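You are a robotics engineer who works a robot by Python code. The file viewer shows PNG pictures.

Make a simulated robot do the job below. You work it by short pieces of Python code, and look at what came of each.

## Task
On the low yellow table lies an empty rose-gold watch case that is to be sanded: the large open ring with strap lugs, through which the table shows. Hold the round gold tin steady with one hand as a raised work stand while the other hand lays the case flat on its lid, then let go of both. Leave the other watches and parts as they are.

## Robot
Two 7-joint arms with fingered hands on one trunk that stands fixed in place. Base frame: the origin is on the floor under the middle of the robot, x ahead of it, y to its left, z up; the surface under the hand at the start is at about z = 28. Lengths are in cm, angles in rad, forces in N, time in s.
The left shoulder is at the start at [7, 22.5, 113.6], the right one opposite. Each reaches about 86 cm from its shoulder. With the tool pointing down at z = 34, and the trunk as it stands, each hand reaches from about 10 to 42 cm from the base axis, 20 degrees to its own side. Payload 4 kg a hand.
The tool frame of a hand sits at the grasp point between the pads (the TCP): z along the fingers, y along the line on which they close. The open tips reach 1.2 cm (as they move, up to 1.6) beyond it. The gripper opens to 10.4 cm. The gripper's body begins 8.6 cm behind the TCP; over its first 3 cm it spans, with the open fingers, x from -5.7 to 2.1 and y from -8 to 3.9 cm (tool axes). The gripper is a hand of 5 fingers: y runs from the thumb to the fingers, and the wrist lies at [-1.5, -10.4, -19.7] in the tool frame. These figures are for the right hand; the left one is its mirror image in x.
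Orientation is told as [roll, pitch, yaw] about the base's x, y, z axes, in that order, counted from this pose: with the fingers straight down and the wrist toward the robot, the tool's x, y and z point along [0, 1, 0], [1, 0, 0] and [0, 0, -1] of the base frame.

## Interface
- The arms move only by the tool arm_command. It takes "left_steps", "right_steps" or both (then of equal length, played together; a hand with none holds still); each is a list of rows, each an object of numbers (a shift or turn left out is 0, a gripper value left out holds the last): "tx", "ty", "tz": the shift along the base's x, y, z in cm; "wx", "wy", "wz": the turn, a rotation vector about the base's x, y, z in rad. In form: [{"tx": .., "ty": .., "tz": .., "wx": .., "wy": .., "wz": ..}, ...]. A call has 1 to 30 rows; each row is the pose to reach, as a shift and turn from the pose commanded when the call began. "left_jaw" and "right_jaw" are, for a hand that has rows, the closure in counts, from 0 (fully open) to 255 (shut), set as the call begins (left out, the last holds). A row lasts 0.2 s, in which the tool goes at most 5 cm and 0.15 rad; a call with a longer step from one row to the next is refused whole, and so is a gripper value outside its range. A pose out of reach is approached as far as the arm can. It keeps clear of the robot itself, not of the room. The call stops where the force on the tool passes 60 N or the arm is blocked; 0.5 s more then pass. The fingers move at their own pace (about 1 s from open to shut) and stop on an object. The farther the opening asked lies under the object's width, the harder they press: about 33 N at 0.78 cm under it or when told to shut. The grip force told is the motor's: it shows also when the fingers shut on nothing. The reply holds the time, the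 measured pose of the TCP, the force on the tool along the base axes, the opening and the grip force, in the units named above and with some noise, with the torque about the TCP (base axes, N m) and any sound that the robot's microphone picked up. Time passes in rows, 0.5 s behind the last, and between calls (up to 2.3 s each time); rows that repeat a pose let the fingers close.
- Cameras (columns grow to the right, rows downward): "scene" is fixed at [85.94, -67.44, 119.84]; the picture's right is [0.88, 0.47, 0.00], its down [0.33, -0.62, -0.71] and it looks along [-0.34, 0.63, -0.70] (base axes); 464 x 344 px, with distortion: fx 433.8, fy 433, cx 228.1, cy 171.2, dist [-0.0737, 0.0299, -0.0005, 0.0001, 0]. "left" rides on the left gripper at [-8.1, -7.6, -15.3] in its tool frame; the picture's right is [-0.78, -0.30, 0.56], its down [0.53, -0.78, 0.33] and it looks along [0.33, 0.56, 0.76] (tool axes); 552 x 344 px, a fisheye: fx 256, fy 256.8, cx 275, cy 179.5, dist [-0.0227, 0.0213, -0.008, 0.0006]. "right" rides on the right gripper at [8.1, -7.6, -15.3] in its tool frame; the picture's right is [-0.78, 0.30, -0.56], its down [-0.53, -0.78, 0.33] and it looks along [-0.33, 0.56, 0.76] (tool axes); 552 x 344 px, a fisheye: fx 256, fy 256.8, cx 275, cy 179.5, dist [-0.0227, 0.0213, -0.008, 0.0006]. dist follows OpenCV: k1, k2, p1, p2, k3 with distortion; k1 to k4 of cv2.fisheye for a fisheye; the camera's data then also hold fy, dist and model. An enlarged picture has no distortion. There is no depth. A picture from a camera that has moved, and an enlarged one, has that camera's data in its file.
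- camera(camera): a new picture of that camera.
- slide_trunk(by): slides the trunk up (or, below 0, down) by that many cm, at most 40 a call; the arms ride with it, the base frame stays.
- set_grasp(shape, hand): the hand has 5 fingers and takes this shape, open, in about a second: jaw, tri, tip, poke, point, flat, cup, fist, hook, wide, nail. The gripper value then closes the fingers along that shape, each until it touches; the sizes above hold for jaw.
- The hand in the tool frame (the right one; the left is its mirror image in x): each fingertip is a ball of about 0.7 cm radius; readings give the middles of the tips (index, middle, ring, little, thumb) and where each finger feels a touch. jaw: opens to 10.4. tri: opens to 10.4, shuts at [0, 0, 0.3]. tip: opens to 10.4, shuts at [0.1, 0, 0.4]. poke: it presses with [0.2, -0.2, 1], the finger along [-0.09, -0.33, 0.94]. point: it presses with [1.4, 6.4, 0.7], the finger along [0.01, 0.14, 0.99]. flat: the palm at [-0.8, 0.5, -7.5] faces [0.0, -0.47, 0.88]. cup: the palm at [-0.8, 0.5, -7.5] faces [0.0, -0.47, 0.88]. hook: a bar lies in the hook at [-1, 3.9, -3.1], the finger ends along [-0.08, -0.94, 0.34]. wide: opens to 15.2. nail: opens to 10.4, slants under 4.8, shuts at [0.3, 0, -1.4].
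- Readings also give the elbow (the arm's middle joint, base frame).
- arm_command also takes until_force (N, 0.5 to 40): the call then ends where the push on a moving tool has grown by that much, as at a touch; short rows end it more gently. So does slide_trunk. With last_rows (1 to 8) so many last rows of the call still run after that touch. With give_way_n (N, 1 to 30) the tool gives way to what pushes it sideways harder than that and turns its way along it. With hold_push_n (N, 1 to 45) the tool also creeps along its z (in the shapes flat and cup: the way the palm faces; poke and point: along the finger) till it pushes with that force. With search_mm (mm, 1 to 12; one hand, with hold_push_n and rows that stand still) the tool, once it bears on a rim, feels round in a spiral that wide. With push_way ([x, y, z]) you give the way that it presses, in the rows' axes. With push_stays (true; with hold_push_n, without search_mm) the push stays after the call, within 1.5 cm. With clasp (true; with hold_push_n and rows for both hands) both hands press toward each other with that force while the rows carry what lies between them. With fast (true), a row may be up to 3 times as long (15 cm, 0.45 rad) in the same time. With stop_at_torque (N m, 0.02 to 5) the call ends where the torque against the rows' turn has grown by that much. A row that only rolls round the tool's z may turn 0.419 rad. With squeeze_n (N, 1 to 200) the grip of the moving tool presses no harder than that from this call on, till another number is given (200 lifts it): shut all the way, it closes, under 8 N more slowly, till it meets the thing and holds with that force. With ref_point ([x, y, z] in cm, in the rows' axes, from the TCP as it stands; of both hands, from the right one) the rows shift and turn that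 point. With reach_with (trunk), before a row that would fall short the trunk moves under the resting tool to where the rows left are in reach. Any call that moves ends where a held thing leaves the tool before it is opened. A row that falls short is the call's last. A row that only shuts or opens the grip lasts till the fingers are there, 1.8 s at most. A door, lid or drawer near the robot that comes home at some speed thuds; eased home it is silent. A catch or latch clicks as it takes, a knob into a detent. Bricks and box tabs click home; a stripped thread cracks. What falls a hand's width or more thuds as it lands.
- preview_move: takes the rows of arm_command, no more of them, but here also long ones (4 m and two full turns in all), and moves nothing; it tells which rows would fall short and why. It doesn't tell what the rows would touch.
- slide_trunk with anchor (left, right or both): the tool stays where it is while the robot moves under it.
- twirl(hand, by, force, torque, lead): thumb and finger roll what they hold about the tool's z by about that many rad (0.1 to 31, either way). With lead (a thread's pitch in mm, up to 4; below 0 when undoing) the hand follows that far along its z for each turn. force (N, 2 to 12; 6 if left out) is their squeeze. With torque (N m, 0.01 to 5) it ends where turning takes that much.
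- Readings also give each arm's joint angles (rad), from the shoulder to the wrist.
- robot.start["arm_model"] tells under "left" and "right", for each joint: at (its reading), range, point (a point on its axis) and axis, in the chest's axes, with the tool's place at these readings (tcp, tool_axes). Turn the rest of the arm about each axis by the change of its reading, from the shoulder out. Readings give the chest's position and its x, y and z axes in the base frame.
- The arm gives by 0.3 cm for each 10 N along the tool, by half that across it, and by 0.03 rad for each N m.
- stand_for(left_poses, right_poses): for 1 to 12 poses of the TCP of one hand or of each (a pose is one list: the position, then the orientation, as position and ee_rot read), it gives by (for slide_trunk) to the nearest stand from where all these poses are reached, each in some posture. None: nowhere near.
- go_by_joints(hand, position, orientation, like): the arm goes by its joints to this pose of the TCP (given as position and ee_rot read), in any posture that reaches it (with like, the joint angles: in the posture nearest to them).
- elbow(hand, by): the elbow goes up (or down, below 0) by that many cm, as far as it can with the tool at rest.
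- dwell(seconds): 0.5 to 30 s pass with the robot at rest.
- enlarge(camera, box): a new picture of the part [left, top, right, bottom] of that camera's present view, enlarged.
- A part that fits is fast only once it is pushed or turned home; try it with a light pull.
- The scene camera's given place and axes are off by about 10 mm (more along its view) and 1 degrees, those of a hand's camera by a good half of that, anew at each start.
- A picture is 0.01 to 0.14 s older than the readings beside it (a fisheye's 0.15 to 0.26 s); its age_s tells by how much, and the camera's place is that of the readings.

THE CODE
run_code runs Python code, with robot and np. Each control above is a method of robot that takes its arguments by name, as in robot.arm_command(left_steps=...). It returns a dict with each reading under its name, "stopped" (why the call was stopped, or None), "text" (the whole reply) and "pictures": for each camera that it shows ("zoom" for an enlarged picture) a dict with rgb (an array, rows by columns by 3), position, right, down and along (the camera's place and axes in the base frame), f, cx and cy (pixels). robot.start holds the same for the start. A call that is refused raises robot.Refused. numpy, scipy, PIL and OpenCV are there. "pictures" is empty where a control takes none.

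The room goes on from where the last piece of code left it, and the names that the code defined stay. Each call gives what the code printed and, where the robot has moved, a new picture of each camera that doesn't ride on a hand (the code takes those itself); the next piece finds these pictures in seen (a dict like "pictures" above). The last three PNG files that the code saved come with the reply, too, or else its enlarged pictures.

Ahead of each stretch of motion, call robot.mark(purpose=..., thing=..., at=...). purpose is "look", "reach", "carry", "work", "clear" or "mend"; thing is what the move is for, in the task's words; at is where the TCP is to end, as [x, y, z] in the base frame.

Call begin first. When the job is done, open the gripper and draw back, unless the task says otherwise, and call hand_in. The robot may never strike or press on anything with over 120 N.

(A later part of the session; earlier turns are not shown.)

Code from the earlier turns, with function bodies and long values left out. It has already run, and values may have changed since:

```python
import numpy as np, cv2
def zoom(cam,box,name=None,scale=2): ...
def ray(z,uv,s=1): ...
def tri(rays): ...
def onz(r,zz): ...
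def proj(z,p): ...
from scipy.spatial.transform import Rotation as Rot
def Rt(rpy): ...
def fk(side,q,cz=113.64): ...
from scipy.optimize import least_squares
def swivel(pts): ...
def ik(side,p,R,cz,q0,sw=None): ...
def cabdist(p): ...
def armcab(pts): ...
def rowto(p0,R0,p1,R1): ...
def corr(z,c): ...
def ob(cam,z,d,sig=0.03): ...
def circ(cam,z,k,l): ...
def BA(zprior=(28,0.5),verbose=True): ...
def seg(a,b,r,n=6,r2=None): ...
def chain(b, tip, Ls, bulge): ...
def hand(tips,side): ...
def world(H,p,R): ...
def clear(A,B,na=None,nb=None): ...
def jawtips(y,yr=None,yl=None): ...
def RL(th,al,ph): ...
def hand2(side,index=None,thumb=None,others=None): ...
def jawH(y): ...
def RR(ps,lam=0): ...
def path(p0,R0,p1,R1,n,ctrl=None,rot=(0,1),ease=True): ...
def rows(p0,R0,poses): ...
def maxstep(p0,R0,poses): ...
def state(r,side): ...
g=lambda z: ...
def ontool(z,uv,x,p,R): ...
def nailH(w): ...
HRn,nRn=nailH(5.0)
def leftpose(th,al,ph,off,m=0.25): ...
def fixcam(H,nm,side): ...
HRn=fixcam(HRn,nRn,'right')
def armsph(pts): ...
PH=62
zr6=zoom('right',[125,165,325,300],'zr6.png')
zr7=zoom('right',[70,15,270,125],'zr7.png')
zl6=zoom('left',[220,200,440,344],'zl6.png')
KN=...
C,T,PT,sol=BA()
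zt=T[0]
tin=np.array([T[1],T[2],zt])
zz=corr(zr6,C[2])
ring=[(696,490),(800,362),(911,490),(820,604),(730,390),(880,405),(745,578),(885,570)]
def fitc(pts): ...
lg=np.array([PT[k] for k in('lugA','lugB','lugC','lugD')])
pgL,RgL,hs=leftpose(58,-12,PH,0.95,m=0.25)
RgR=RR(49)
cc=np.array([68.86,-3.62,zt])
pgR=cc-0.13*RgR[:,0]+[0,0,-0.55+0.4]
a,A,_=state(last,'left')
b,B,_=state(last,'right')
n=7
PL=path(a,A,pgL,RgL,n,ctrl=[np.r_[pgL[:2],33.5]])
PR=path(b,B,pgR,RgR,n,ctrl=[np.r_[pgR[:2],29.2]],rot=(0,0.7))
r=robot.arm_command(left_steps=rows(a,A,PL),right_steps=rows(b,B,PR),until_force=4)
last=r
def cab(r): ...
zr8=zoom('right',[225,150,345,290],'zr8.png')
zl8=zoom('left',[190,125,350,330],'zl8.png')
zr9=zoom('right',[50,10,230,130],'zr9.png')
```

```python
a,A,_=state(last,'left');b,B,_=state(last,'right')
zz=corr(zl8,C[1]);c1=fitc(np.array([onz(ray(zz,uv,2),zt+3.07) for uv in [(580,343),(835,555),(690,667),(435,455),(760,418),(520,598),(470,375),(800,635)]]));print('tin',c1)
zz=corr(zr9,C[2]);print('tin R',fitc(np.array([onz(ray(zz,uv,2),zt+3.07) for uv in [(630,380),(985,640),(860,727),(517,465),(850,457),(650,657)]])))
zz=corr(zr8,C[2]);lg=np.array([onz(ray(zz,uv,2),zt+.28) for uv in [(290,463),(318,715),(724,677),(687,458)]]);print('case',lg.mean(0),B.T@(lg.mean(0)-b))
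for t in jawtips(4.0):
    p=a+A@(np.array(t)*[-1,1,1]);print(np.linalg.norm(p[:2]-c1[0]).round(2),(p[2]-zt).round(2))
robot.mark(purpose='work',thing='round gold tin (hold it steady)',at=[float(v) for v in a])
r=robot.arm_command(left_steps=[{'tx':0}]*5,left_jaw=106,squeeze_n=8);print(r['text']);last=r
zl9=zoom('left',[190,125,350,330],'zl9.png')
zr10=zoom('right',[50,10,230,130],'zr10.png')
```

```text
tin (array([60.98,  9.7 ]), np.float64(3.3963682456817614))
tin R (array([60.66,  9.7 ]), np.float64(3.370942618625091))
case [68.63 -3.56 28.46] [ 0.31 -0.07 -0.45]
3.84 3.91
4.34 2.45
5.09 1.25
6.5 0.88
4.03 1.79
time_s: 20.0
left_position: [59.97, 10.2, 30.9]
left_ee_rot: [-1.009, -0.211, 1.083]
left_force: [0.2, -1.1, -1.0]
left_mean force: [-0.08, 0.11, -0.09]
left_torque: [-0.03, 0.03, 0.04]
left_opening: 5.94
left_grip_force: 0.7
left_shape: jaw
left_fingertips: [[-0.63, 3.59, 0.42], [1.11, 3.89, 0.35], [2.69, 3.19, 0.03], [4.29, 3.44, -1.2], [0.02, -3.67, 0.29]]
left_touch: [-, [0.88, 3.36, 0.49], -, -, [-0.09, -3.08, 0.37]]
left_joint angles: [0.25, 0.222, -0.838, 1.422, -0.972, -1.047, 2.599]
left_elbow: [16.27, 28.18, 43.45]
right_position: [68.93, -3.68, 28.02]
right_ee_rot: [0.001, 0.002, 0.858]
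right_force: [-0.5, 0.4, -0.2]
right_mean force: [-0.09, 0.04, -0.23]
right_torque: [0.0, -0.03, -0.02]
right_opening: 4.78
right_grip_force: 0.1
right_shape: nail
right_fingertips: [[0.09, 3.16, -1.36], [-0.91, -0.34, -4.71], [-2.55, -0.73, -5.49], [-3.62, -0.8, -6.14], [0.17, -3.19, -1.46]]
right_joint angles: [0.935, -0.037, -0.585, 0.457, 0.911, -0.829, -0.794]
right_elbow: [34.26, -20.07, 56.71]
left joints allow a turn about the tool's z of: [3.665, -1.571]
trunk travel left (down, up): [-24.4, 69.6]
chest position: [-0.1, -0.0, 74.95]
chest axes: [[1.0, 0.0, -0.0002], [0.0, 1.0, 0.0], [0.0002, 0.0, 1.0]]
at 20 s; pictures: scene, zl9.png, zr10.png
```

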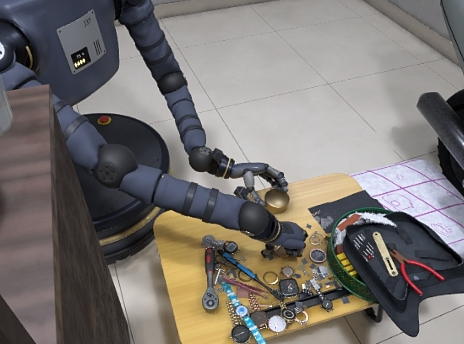

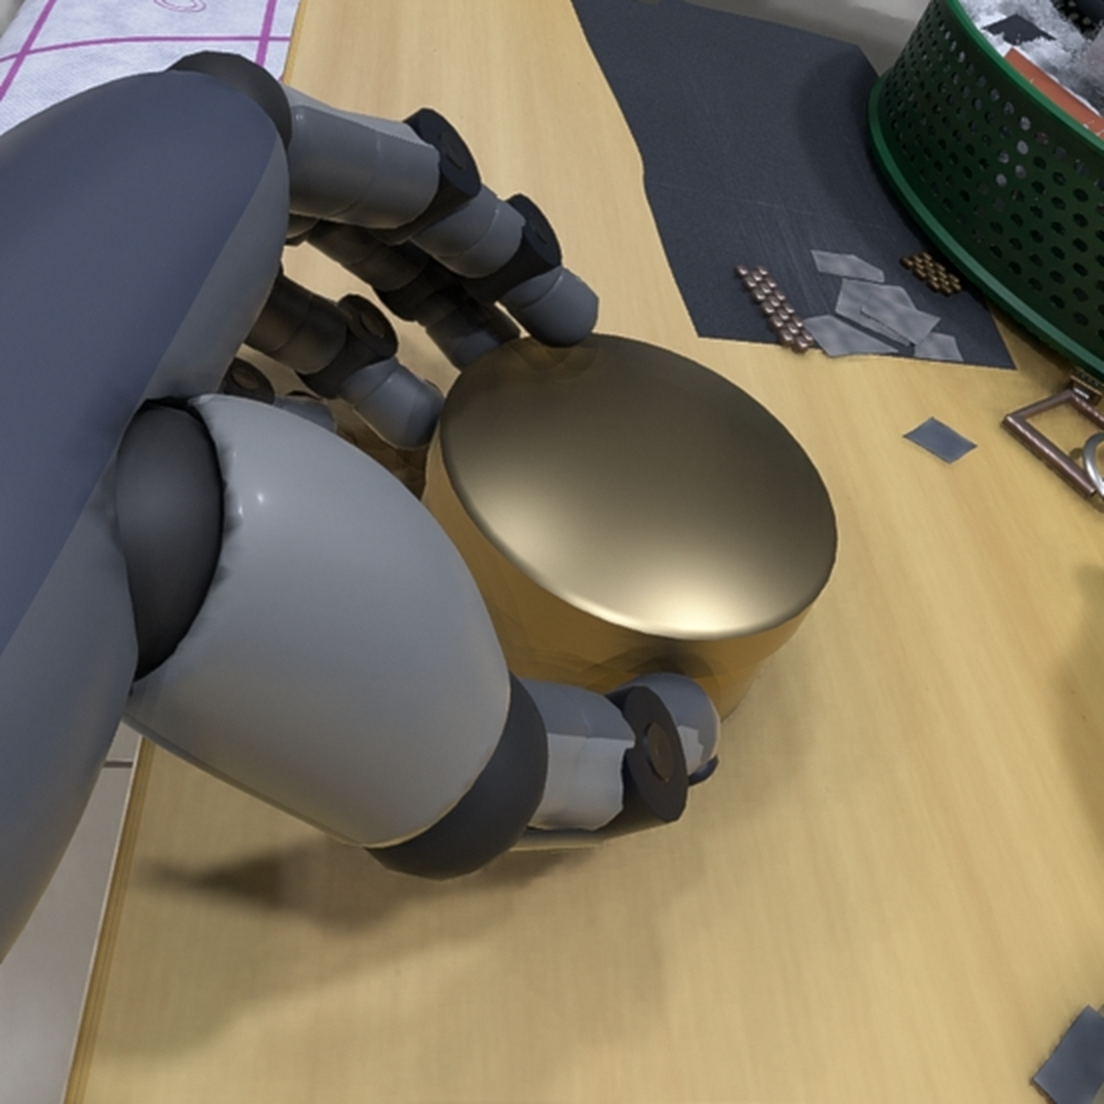

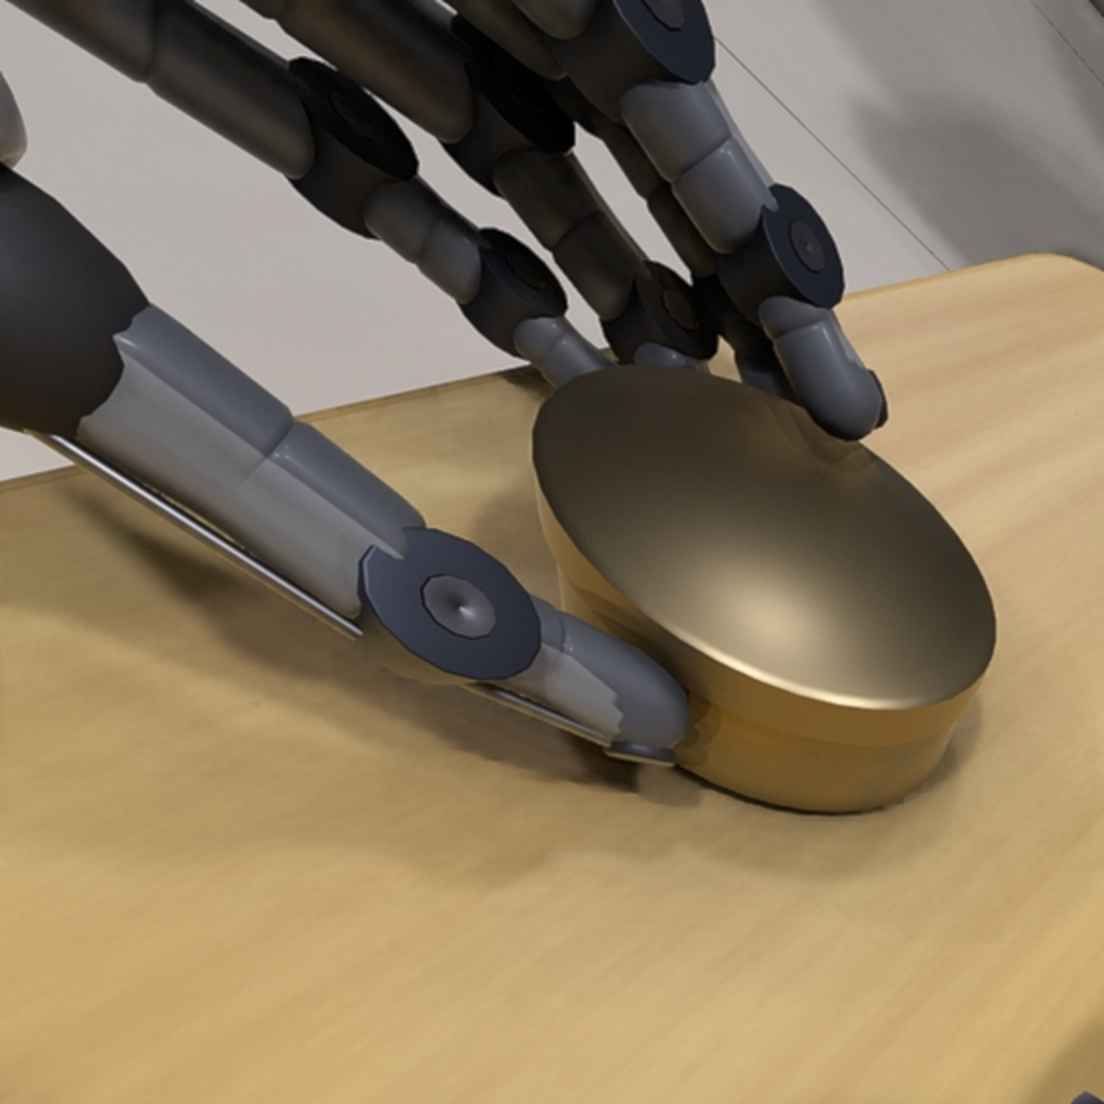

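```python
def edge_refine(z,uv,n,half=7):
    g=cv2.GaussianBlur(z['rgb'].astype(np.float32),(0,0),0.8);uv=(np.array(uv,float)+.5)/2-.5;ts=np.arange(-half,half+.01,.25)/2
    P_=uv+ts[:,None]*n;v=np.array([cv2.getRectSubPix(g,(1,1),(float(x),float(y)))[0,0] for x,y in P_])
    k=np.linalg.norm(np.gradient(v,axis=0),axis=1).argmax();return (P_[k]+.5)*2-.5
def fit3d(views,rad=None,x0=None):
    def f(x):
        n=np.array([x[3],x[4],1.]);n/=np.linalg.norm(n);r=[]
        for z,l in views:
            for uv in l:
                o,d=ray(z,uv,2);p=o+d*((x[:3]-o)@n)/(d@n);r.append(np.linalg.norm(p-x[:3])-(rad or x[5]))
        return r+[1e-4*(x[5]-3.4)]
    s=least_squares(f,np.r_[tin+[0,0,3.07],0,0,3.43] if x0 is None else x0);return s.x,np.std(s.fun)
before=fit3d([(corr(zl8,C[1]),[(580,343),(835,555),(690,667),(435,455),(760,418),(520,598),(470,375),(800,635)]),(corr(zr9,C[2]),[(630,380),(985,640),(860,727),(517,465),(850,457),(650,657)])])
after=fit3d([(corr(zl9,C[1]),[(600,334),(837,537),(700,640),(440,430),(760,405),(530,575),(470,364),(800,611)]),(corr(zr10,C[2]),[(640,365),(996,625),(875,709),(532,445),(920,497),(670,642)])])
for x,s in (before,after): print(x[:3],np.degrees(x[3:5]),x[5],s)
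a,A,_=state(last,'left')
for t in last['left_fingertips']: print((a+A@np.array(t)-tin))
```

```text
[60.71  9.57 31.44] [0.23 0.29] 3.345290264777257 0.07651813467133517
[60.88  9.75 31.65] [1.6  0.98] 3.3261074073616945 0.049909705132908946
[1.31 3.04 3.77]
[0.72 4.03 2.43]
[-0.47  4.16  1.14]
[-1.96  5.4   0.51]
[-2.37 -2.92  1.78]
at 20 s; pictures: none, as the robot has not moved
```

```python
robot.mark(purpose='work',thing='round gold tin (hold it steady)',at=[float(a[0]),float(a[1]),float(a[2]-0.1)])
st_=[dict(tz=-0.11*k,wx=0.0265*k,wy=-0.014*k) for k in (0.33,0.67,1,1,1)]
r=robot.arm_command(left_steps=st_,left_jaw=116,squeeze_n=7);print(r['text']);last=r
zl10=zoom('left',[190,125,350,330],'zl10.png')
zr11=zoom('right',[50,10,230,130],'zr11.png')
```

```text
time_s: 21.3
left_position: [59.9, 10.35, 30.68]
left_ee_rot: [-1.009, -0.244, 1.084]
left_force: [-0.4, 0.3, -0.2]
left_mean force: [-0.22, -0.01, 0.33]
left_torque: [0.01, -0.02, -0.03]
left_opening: 5.72
left_grip_force: 1.9
left_shape: jaw
left_fingertips: [[-0.62, 3.51, 0.39], [1.11, 3.89, 0.35], [2.58, 3.15, 0.0], [4.31, 3.28, -1.23], [0.0, -3.59, 0.26]]
left_touch: [-, [0.89, 3.38, 0.55], -, -, [0.01, -3.09, 0.42]]
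left_joint angles: [0.25, 0.216, -0.848, 1.405, -1.009, -1.054, 2.611]
left_elbow: [16.24, 28.22, 43.8]
right_position: [68.93, -3.67, 28.03]
right_ee_rot: [0.001, 0.002, 0.858]
right_force: [0.5, 0.0, -0.1]
right_mean force: [-0.22, 0.27, 0.13]
right_torque: [-0.02, -0.02, -0.01]
right_opening: 4.78
right_grip_force: 0.1
right_shape: nail
right_fingertips: [[0.09, 3.16, -1.36], [-0.91, -0.34, -4.71], [-2.55, -0.73, -5.49], [-3.62, -0.8, -6.14], [0.17, -3.19, -1.46]]
right_joint angles: [0.935, -0.037, -0.585, 0.457, 0.911, -0.829, -0.794]
right_elbow: [34.26, -20.07, 56.71]
left joints allow a turn about the tool's z of: [3.665, -1.571]
trunk travel left (down, up): [-24.4, 69.6]
chest position: [-0.1, -0.0, 74.95]
chest axes: [[1.0, 0.0, -0.0001], [0.0, 1.0, 0.0], [0.0001, 0.0, 1.0]]
at 21 s; pictures: scene, zl10.png, zr11.png
```

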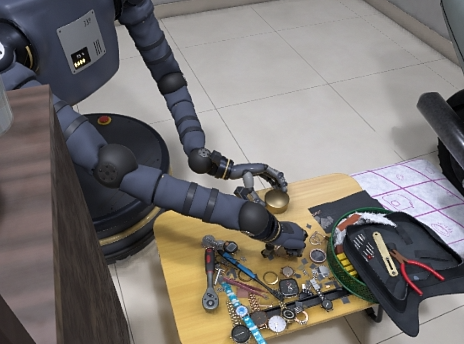

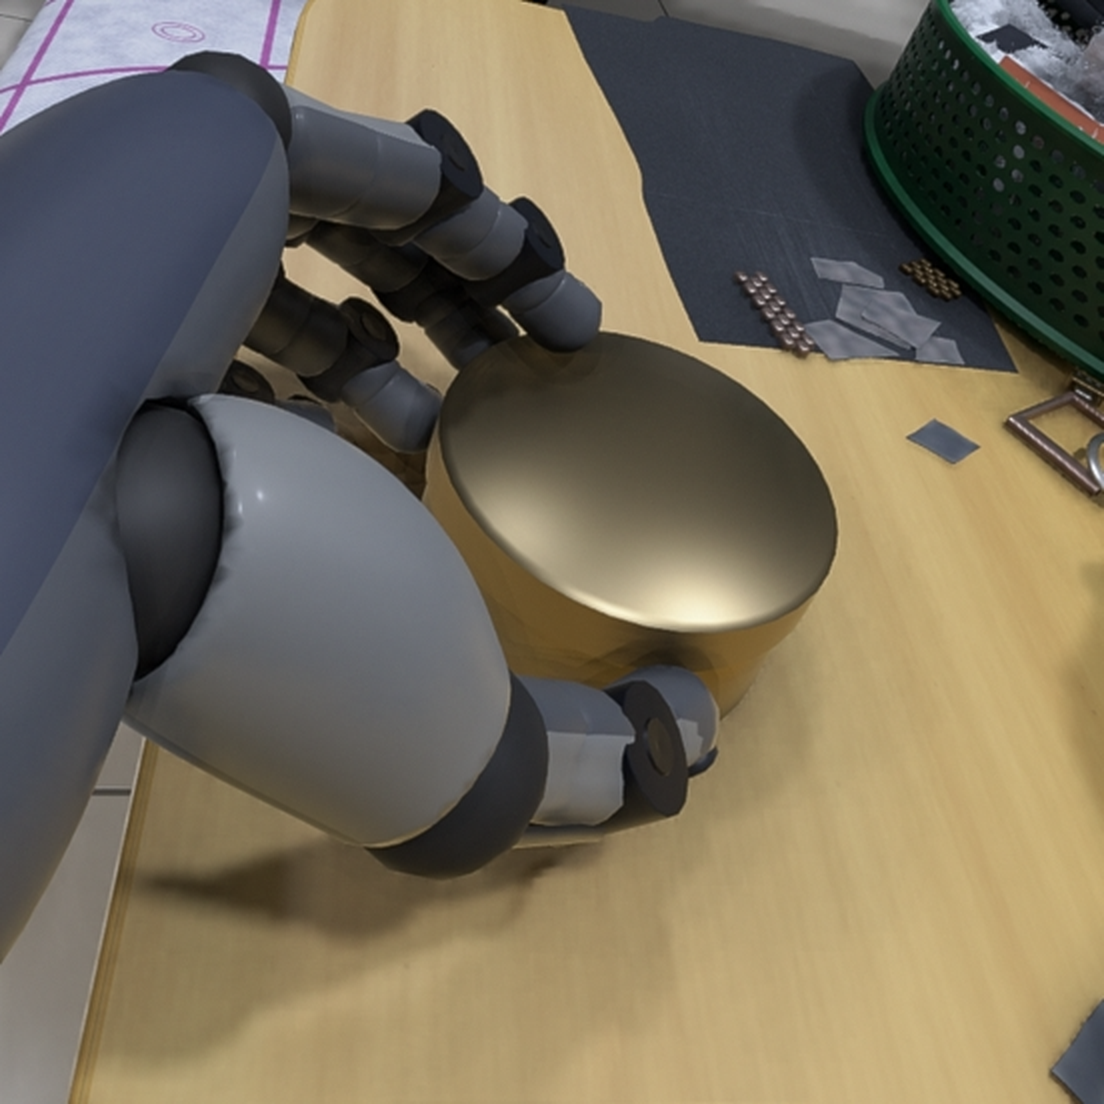

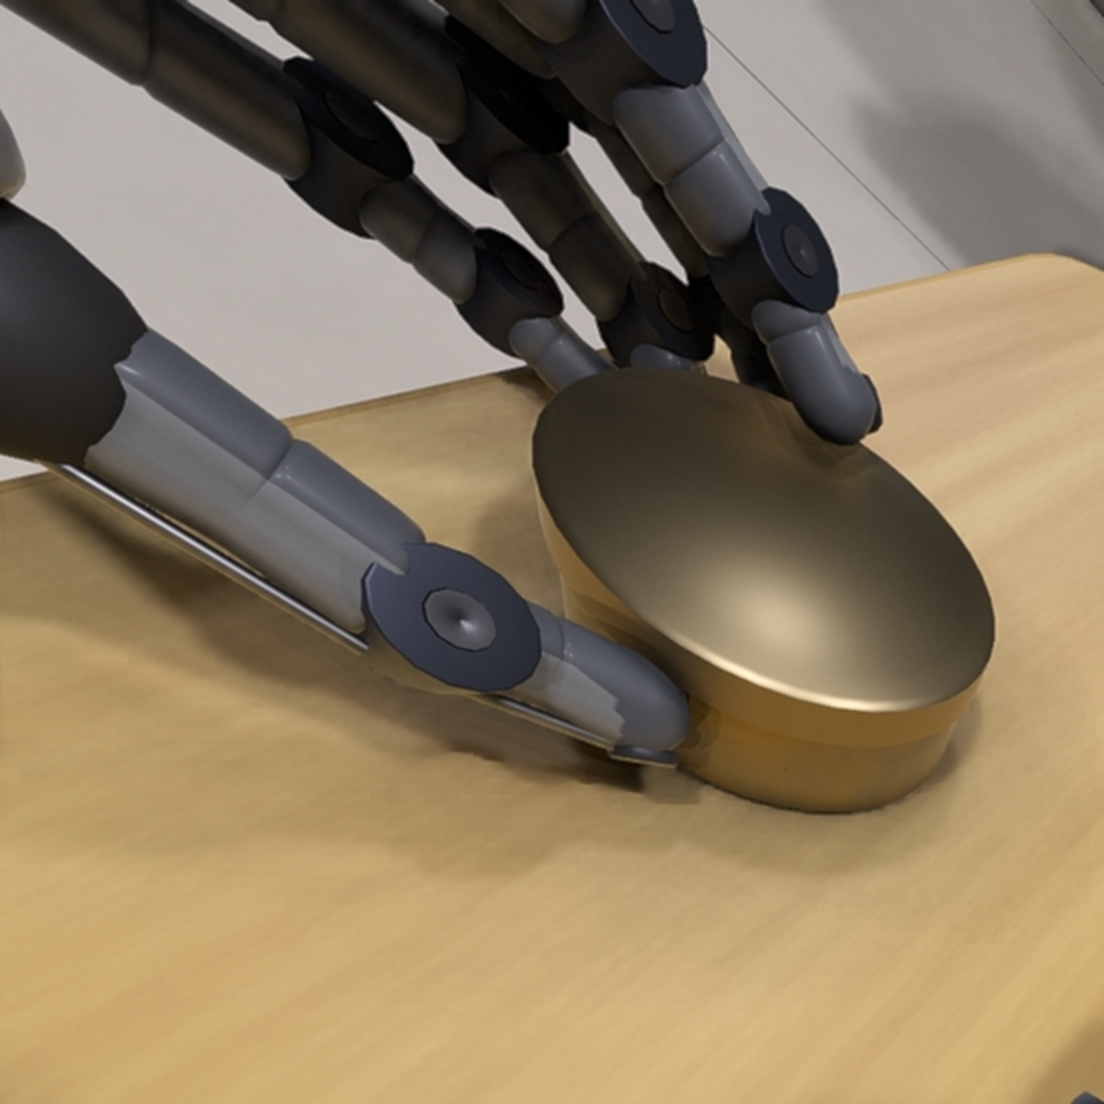

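```python
now=fit3d([(corr(zl10,C[1]),[(600,331),(837,530),(700,632),(440,427),(760,400),(530,568),(470,361),(800,604)]),(corr(zr11,C[2]),[(640,368),(995,627),(875,712),(532,448),(920,501),(670,646)])])
print(now[0][:3],np.degrees(now[0][3:5]),now[0][5],now[1])
a,A,qL=state(last,'left')
tc=[a+A@np.array(t) for t in ([0.89,3.38,0.55],[0.01,-3.09,0.42])];print('touch',tc,[np.linalg.norm(t[:2]-now[0][:2]) for t in tc])
def leftmodel(r,dindex=0):
    t=np.array(r['left_fingertips'])*[-1,1,1];t[0,1]-=dindex
    H,nm=hand2('left',t[0],t[4],list(t[1:4]));H=fixcam(H,nm,'left')
    return world(H,np.array(r['left_position']),Rt(r['left_ee_rot'])),nm
W,nW=leftmodel(last,0.3)
print([ (a+A@np.array(t)) for t in last['left_fingertips']])
casepts=np.array([np.r_[1.72*np.cos(t)+.15,1.72*np.sin(t),-0.85,0.3] for t in np.linspace(0,6.28,25)[:-1]]+[np.r_[x+.15,y,-0.83,.13] for x,y in[(2.53,-.29),(1.27,-2.19),(-2.52,.29),(-1.28,2.19),(1.85,-1.2),(-1.85,1.2)]]+[np.r_[-1.03,-1.78,-.9,.25]])
tinc=np.array([61.0,9.93]);zpl=31.3-0.55
rs=[]
for ps_ in range(-30,-2,2):
  for ox in np.arange(-0.2,0.81,0.1):
    for oy in np.arange(-0.8,0.21,0.1):
        if np.hypot(ox,oy)>0.66: continue
        R=RR(ps_);p=np.r_[tinc+[ox,oy],zpl]-0.15*R[:,0]
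        c1=clear(W,world(HRn,p,R),nW,nRn);c2=clear(W,world(casepts,p,R))
        rs.append((min(c1[0]-0.5,c2),ps_,round(ox,1),round(oy,1),c1,round(c2,2)))
rs.sort(key=lambda x:-x[0])
for x in rs[:10]: print(x)
```

```text
[60.92  9.96 31.45] [0.95 0.28] 3.3580419798353462 0.07598152366809605
touch [array([61.54, 13.48, 30.48]), array([58.83,  7.59, 29.71])] [np.float64(3.568345743777179), np.float64(3.1626824492878662)]
[array([62.04, 12.98, 31.84]), array([61.53, 14.06, 30.53]), array([60.36, 14.16, 29.32]), array([58.78, 15.36, 28.57]), array([58.48,  7.2 , 29.68])]
(np.float64(0.2895923361488172), -30, np.float64(0.2), np.float64(-0.6), (np.float64(1.23), 'index', 'thumb'), np.float64(0.29))
(np.float64(0.2722497068031132), -30, np.float64(0.4), np.float64(-0.5), (np.float64(1.1), 'index', 'thumb'), np.float64(0.27))
(np.float64(0.2662243893124242), -30, np.float64(0.1), np.float64(-0.6), (np.float64(1.19), 'palm', 'thumb'), np.float64(0.27))
(np.float64(0.251632481152276), -30, np.float64(0.0), np.float64(-0.6), (np.float64(1.12), 'palm', 'thumb'), np.float64(0.25))
(np.float64(0.2499864116756717), -30, np.float64(-0.2), np.float64(-0.6), (np.float64(1.0), 'palm', 'thumb'), np.float64(0.25))
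(np.float64(0.24617365552398696), -30, np.float64(-0.1), np.float64(-0.6), (np.float64(1.06), 'palm', 'thumb'), np.float64(0.25))
(np.float64(0.2398797809530605), -30, np.float64(0.5), np.float64(-0.4), (np.float64(0.99), 'index', 'thumb'), np.float64(0.24))
(np.float64(0.23864899015259533), -20, np.float64(-0.2), np.float64(-0.6), (np.float64(0.9), 'thumb', 'thumb'), np.float64(0.24))
(np.float64(0.2370586358619181), -28, np.float64(0.2), np.float64(-0.6), (np.float64(1.33), 'palm', 'thumb'), np.float64(0.24))
(np.float64(0.22999999999999998), -18, np.float64(-0.2), np.float64(-0.6), (np.float64(0.73), 'thumb', 'thumb'), np.float64(0.27))
at 21 s; pictures: none, as the robot has not moved
```

```python
b,B,_=state(last,'right');d=0.1*B[:,0]
robot.mark(purpose='reach',thing='rose-gold watch case',at=[float(b[0]+d[0]),float(b[1]+d[1]),27.45])
r=robot.arm_command(right_steps=[dict(tx=float(d[0]),ty=float(d[1]),tz=z) for z in (-0.2,-0.35,-0.47,-0.59,-0.71,-0.83,-0.95)],until_force=3);print(r['text']);last=r
print(cab(r))
```

```text
time_s: 23.1
left_position: [59.9, 10.35, 30.71]
left_ee_rot: [-1.009, -0.244, 1.084]
left_force: [0.3, 0.1, 1.2]
left_torque: [0.03, -0.02, 0.01]
left_opening: 5.71
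left_grip_force: 3.4
left_shape: jaw
left_fingertips: [[-0.62, 3.51, 0.39], [1.06, 3.83, 0.45], [2.58, 3.15, 0.0], [4.31, 3.28, -1.23], [-0.07, -3.61, 0.32]]
left_touch: [[-0.08, 3.49, 0.93], [0.97, 3.32, 0.49], -, -, [-0.07, -3.16, 0.39]]
left_joint angles: [0.25, 0.216, -0.846, 1.407, -1.007, -1.054, 2.609]
left_elbow: [16.24, 28.22, 43.8]
right_position: [68.78, -3.66, 27.57]
right_ee_rot: [0.001, 0.002, 0.858]
right_force: [0.0, -0.6, 0.9]
right_torque: [-0.04, 0.0, 0.01]
right_opening: 4.77
right_grip_force: 0.1
right_shape: nail
right_fingertips: [[0.09, 3.16, -1.36], [-0.91, -0.34, -4.71], [-2.55, -0.73, -5.49], [-3.62, -0.8, -6.14], [0.17, -3.19, -1.46]]
right_touch: [-, -, -, -, [-0.24, -2.9, -0.59]]
right_joint angles: [0.951, -0.037, -0.648, 0.417, 0.983, -0.798, -0.81]
right_elbow: [34.71, -20.0, 57.13]
right joints allow a turn about the tool's z of: [1.396, 0.0]
trunk travel left (down, up): [-24.4, 69.6]
chest position: [-0.11, -0.0, 74.9]
chest axes: [[1.0, 0.0, 0.0], [0.0, 1.0, 0.0], [0.0, 0.0, 1.0]]
stopped in row 6 (right hand): the force on the tool changed by as much as was asked; the commanded pose now lies on the row's line, as far along as the tool got
(np.float64(-0.55), np.float64(8.0))
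at 23 s; pictures: scene
```

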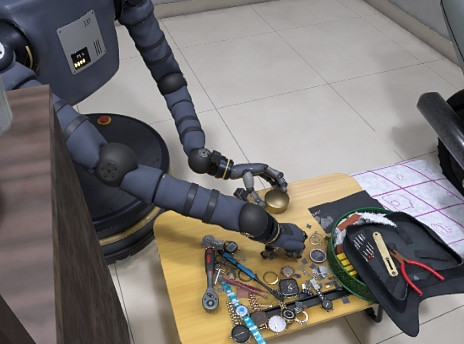

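```python
b,B,_=state(last,'right')
robot.mark(purpose='reach',thing='rose-gold watch case',at=[float(v) for v in b])
r=robot.arm_command(right_steps=[{'tx':0}]*3,right_jaw=255,squeeze_n=5,hold_push_n=3);print(r['text']);last=r
print(cab(r))
zr12=zoom('right',[225,150,345,290],'zr12.png')
zl12=zoom('left',[360,190,500,330],'zl12.png')
```

```text
time_s: 25.2
left_position: [59.9, 10.35, 30.69]
left_ee_rot: [-1.009, -0.242, 1.084]
left_force: [0.1, 0.2, 0.4]
left_mean force: [-0.25, -0.01, -0.07]
left_torque: [-0.01, 0.0, 0.01]
left_opening: 5.71
left_grip_force: 2.3
left_shape: jaw
left_fingertips: [[-0.57, 3.39, 0.45], [1.06, 3.83, 0.45], [2.58, 3.15, 0.0], [4.31, 3.28, -1.23], [-0.05, -3.59, 0.28]]
left_touch: [[-0.24, 3.58, 0.92], [0.88, 3.31, 0.45], -, -, [-0.01, -3.11, 0.42]]
left_joint angles: [0.25, 0.216, -0.846, 1.407, -1.007, -1.054, 2.609]
left_elbow: [16.24, 28.22, 43.8]
right_position: [68.95, -3.72, 27.38]
right_ee_rot: [-0.001, 0.0, 0.858]
right_force: [0.1, 0.1, 2.1]
right_mean force: [-0.23, -0.33, 3.17]
right_torque: [0.05, 0.01, -0.01]
right_opening: 3.4
right_grip_force: 4.6
right_shape: nail
right_fingertips: [[0.15, 2.36, -1.31], [-0.95, -0.23, -5.76], [-2.45, -0.58, -6.42], [-3.76, -0.55, -6.94], [0.17, -2.47, -1.48]]
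right_touch: [[0.15, 1.89, -1.13], -, -, -, [0.09, -2.02, -1.29]]
right_joint angles: [0.949, -0.037, -0.646, 0.415, 0.984, -0.794, -0.815]
right_elbow: [34.71, -20.0, 57.13]
right joints allow a turn about the tool's z of: [1.396, 0.0]
trunk travel left (down, up): [-24.4, 69.6]
chest position: [-0.12, -0.0, 74.9]
chest axes: [[1.0, 0.0001, 0.0002], [-0.0001, 1.0, 0.0], [-0.0002, 0.0, 1.0]]
(np.float64(-0.55), np.float64(8.0))
at 25 s; pictures: scene, zr12.png, zl12.png
```

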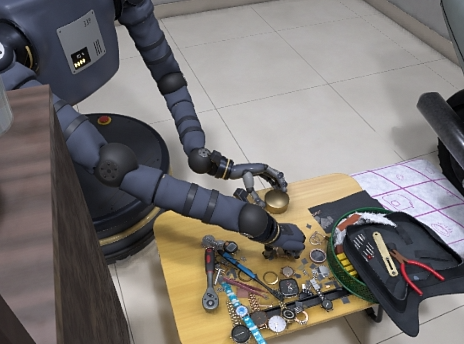

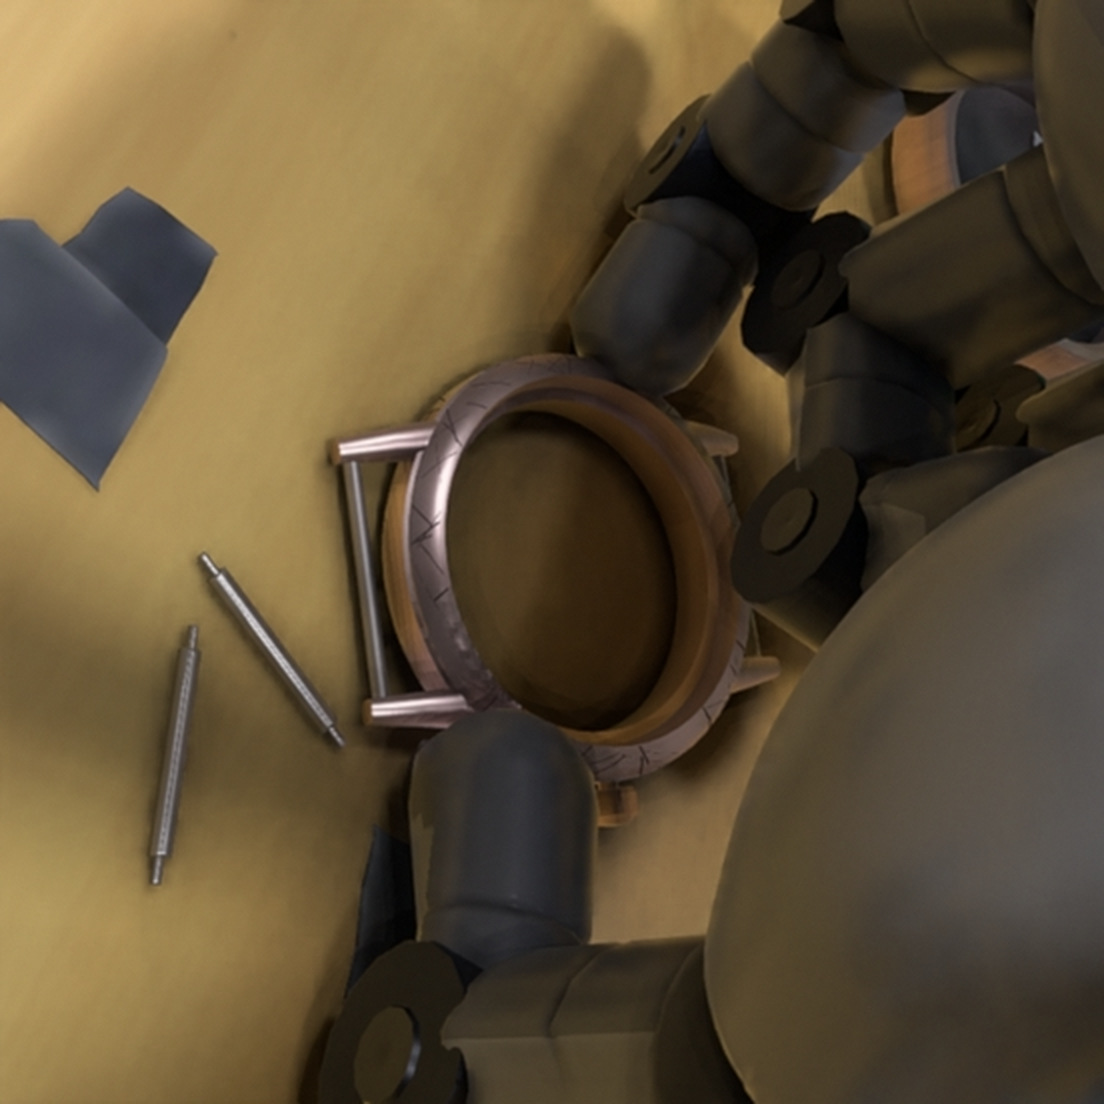

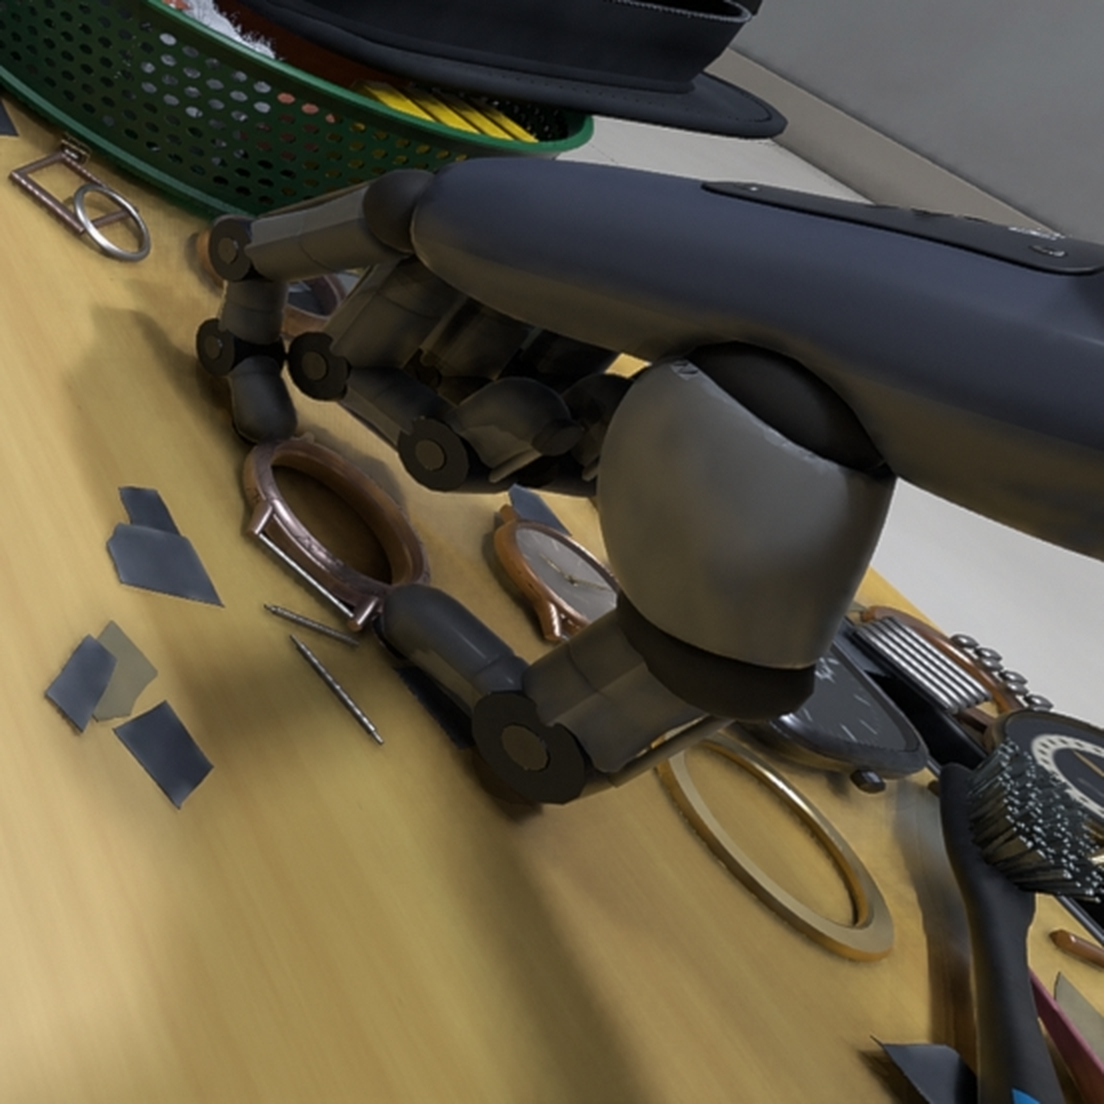

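```python
b,B,_=state(last,'right');b_pick=b.copy();B_pick=B.copy()
robot.mark(purpose='carry',thing='rose-gold watch case',at=[61.2,9.6,30.7])
r=robot.arm_command(right_steps=[{'tz':0.5},{'tz':1.3},{'tz':1.9}]);print(r['text']);last=r
print(cab(r))
zr13=zoom('right',[225,150,345,290],'zr13.png')
zl13=zoom('left',[360,190,500,330],'zl13.png')
zl14=zoom('left',[190,125,350,330],'zl14.png')
```

```text
time_s: 26.3
left_position: [59.9, 10.35, 30.67]
left_ee_rot: [-1.009, -0.244, 1.084]
left_force: [-0.2, -0.2, 0.2]
left_torque: [0.05, 0.0, -0.01]
left_opening: 5.73
left_grip_force: 1.8
left_shape: jaw
left_fingertips: [[-0.62, 3.44, 0.42], [1.06, 3.83, 0.45], [2.58, 3.15, 0.0], [4.31, 3.28, -1.23], [0.05, -3.7, 0.26]]
left_touch: [[-0.15, 3.29, 0.63], [0.89, 3.31, 0.55], -, -, [-0.05, -3.15, 0.42]]
left_joint angles: [0.25, 0.216, -0.846, 1.407, -1.007, -1.054, 2.609]
left_elbow: [16.24, 28.22, 43.8]
right_position: [68.76, -3.82, 29.06]
right_ee_rot: [0.001, 0.002, 0.858]
right_force: [-0.1, -0.1, 0.3]
right_torque: [-0.01, -0.02, 0.03]
right_opening: 3.32
right_grip_force: 5.0
right_shape: nail
right_fingertips: [[0.24, 2.36, -1.39], [-0.95, -0.23, -5.76], [-2.45, -0.58, -6.42], [-3.76, -0.55, -6.94], [0.17, -2.47, -1.48]]
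right_touch: [[0.08, 1.97, -1.26], -, -, -, [0.07, -2.04, -1.24]]
right_joint angles: [0.925, 0.003, -0.665, 0.546, 0.944, -0.852, -0.721]
right_elbow: [34.24, -21.54, 56.16]
right joints allow a turn about the tool's z of: [1.571, -0.175]
trunk travel left (down, up): [-24.4, 69.6]
chest position: [-0.09, -0.0, 74.9]
chest axes: [[1.0, 0.0, -0.0003], [0.0, 1.0, 0.0], [0.0003, 0.0, 1.0]]
(np.float64(-0.57), np.float64(6.8))
at 26 s; pictures: scene, zr13.png, zl13.png, zl14.png
```

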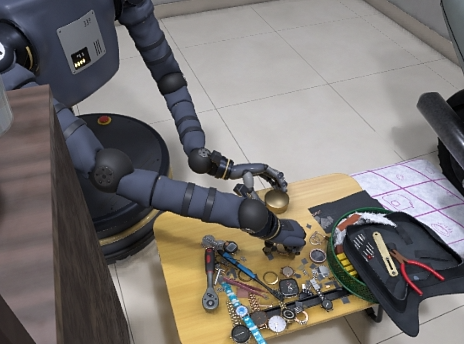

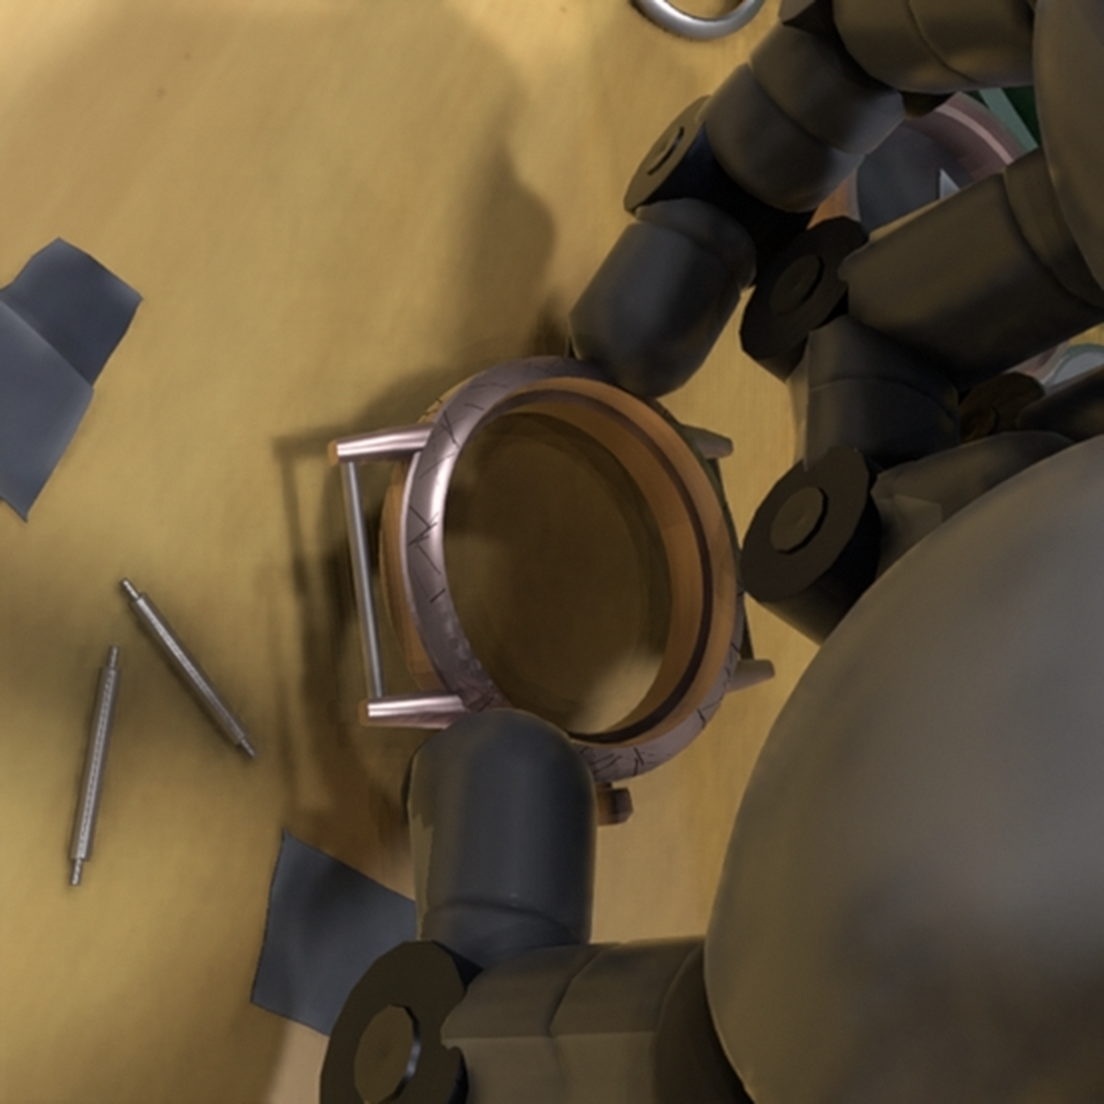

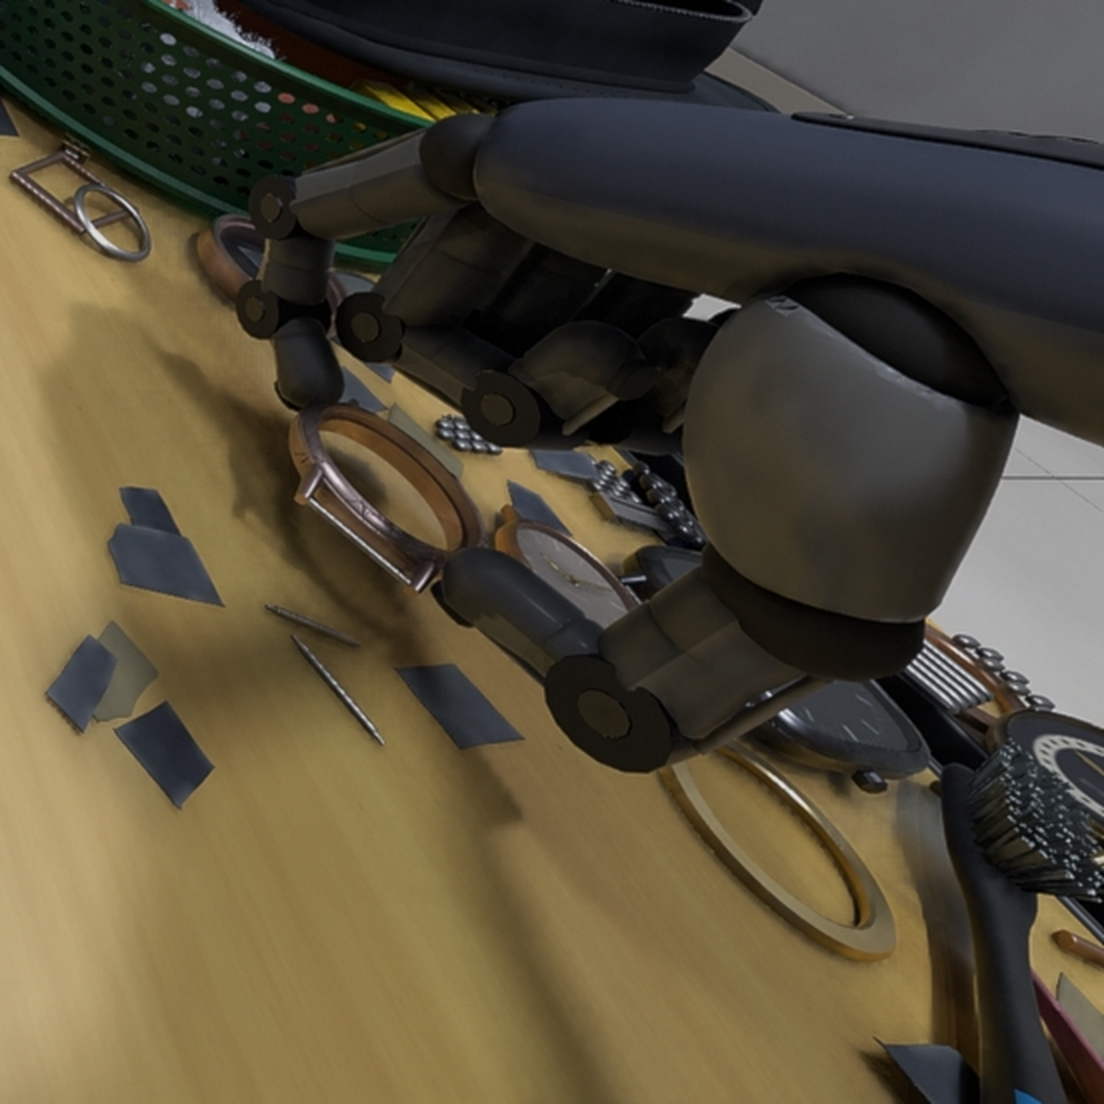

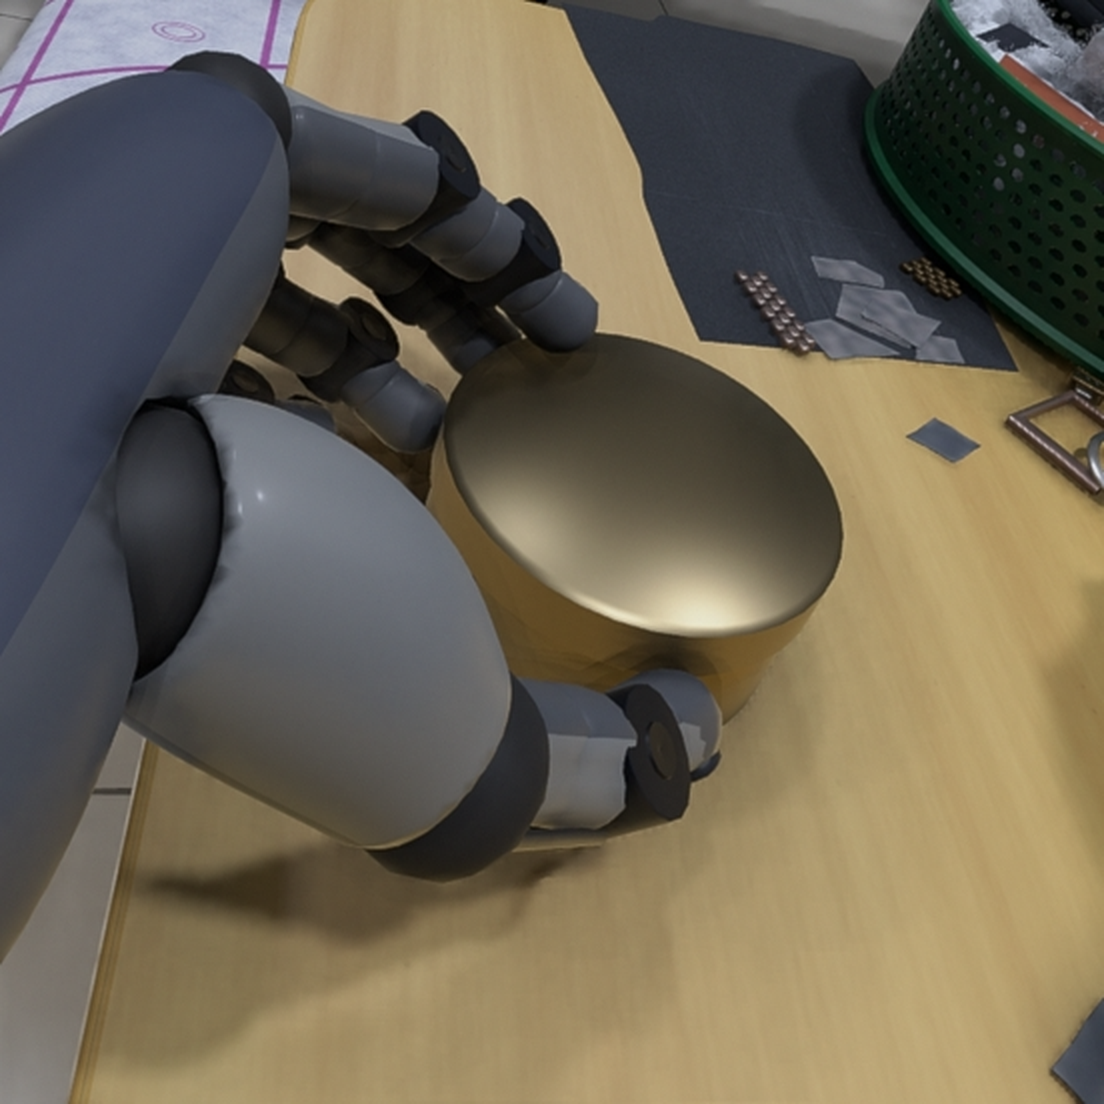

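```python
b,B,qR=state(last,'right');a,A,qL=state(last,'left')
def lugpose(z,uvs,p,R):
    m=np.array([(-2.268,1.137),(-2.268,-1.137),(2.268,-1.137),(2.268,1.137)]);m=np.c_[m,np.zeros(4)]
    def f(x):
        Rc=Rot.from_rotvec(x[3:]).as_matrix();return np.concatenate([proj(z,x[:3]+Rc@v)*2+.5-uv for v,uv in zip(m,uvs)])
    s=least_squares(f,np.r_[p+[0,0,1],0,0,-0.17]);Rc=Rot.from_rotvec(s.x[3:]).as_matrix()
    return R.T@(s.x[:3]-p),np.degrees(R.T@Rc[:,2])[:2],s.fun.round(1)
print(lugpose(corr(zr12,C[2]),[(335,451),(368,713),(778,668),(737,443)],b_pick,B_pick))
print(lugpose(corr(zr13,C[2]),[(333,450),(364,713),(773,670),(731,445)],b,B))
zt=28.08
zz=corr(zl14,C[1]);zz0=corr(zl10,C[1])
c14=fitc(np.array([onz(ray(zz,uv,2),31.3) for uv in [(605,334),(843,534),(705,637),(445,431),(765,404),(535,573),(475,364),(805,609)]]))
c10=fitc(np.array([onz(ray(zz0,uv,2),31.3) for uv in [(600,331),(837,530),(700,632),(440,427),(760,400),(530,568),(470,361),(800,604)]]))
print(c10,c14)
tc=[a+A@np.array(t) for t in ([0.89,3.31,0.5],[-0.05,-3.15,0.42])];print(tc,[np.linalg.norm(t[:2]-c14[0]) for t in tc])
W,nW=leftmodel(last,0.0)
HRc,_=nailH(3.45);HRo,_=nailH(4.7)
tinc=np.array([61.05,10.0]);zpl=30.68
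rs=[]
for ps_ in range(-26,-8,2):
  for ox in np.arange(-0.2,0.61,0.1):
    for oy in np.arange(-0.6,0.11,0.1):
        if np.hypot(ox,oy)>0.51: continue
        R=RR(ps_);p=np.r_[tinc+[ox,oy],zpl]-0.15*R[:,0]
        c1=clear(W,world(HRo,p,R),nW,nRn);c2=clear(W,world(casepts+[0,0,-0.12,0],p,R))
        rs.append((round(min(c1[0]-0.6,c2),2),ps_,round(ox,1),round(oy,1),c1,round(c2,2)))
rs.sort(key=lambda x:-x[0])
for x in rs[:8]: print(x)
```

```text
(array([ 0.11,  0.03, -0.89]), array([ 3.86, -1.54]), array([ 1. ,  0.6, -0.8, -0.5,  0.7,  1.1, -1. , -1.2]))
(array([ 0.05,  0.13, -0.96]), array([ 3.29, -0.98]), array([ 0.2,  0.7,  0. , -0.7,  0.1,  1.2, -0.3, -1.2]))
(array([61.14, 10.08]), np.float64(3.3731815814402255)) (array([61.13,  9.97]), np.float64(3.3725572980238585))
[array([61.47, 13.43, 30.48]), array([58.83,  7.51, 29.73])] [np.float64(3.4820457872823107), np.float64(3.364223520836867)]
(np.float64(0.27), -18, np.float64(-0.1), np.float64(-0.5), (np.float64(1.02), 'thumb', 'thumb'), np.float64(0.27))
(np.float64(0.27), -16, np.float64(-0.2), np.float64(-0.4), (np.float64(0.87), 'thumb', 'thumb'), np.float64(0.29))
(np.float64(0.26), -16, np.float64(-0.1), np.float64(-0.5), (np.float64(0.86), 'thumb', 'thumb'), np.float64(0.3))
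(np.float64(0.25), -18, np.float64(-0.2), np.float64(-0.4), (np.float64(1.03), 'thumb', 'thumb'), np.float64(0.25))
(np.float64(0.25), -16, np.float64(0.0), np.float64(-0.5), (np.float64(0.92), 'thumb', 'thumb'), np.float64(0.25))
(np.float64(0.24), -20, np.float64(-0.1), np.float64(-0.5), (np.float64(1.17), 'thumb', 'thumb'), np.float64(0.24))
(np.float64(0.23), -22, np.float64(-0.1), np.float64(-0.5), (np.float64(1.33), 'thumb', 'thumb'), np.float64(0.23))
(np.float64(0.23), -16, np.float64(-0.1), np.float64(-0.4), (np.float64(0.93), 'thumb', 'thumb'), np.float64(0.23))
at 26 s; pictures: none, as the robot has not moved
```

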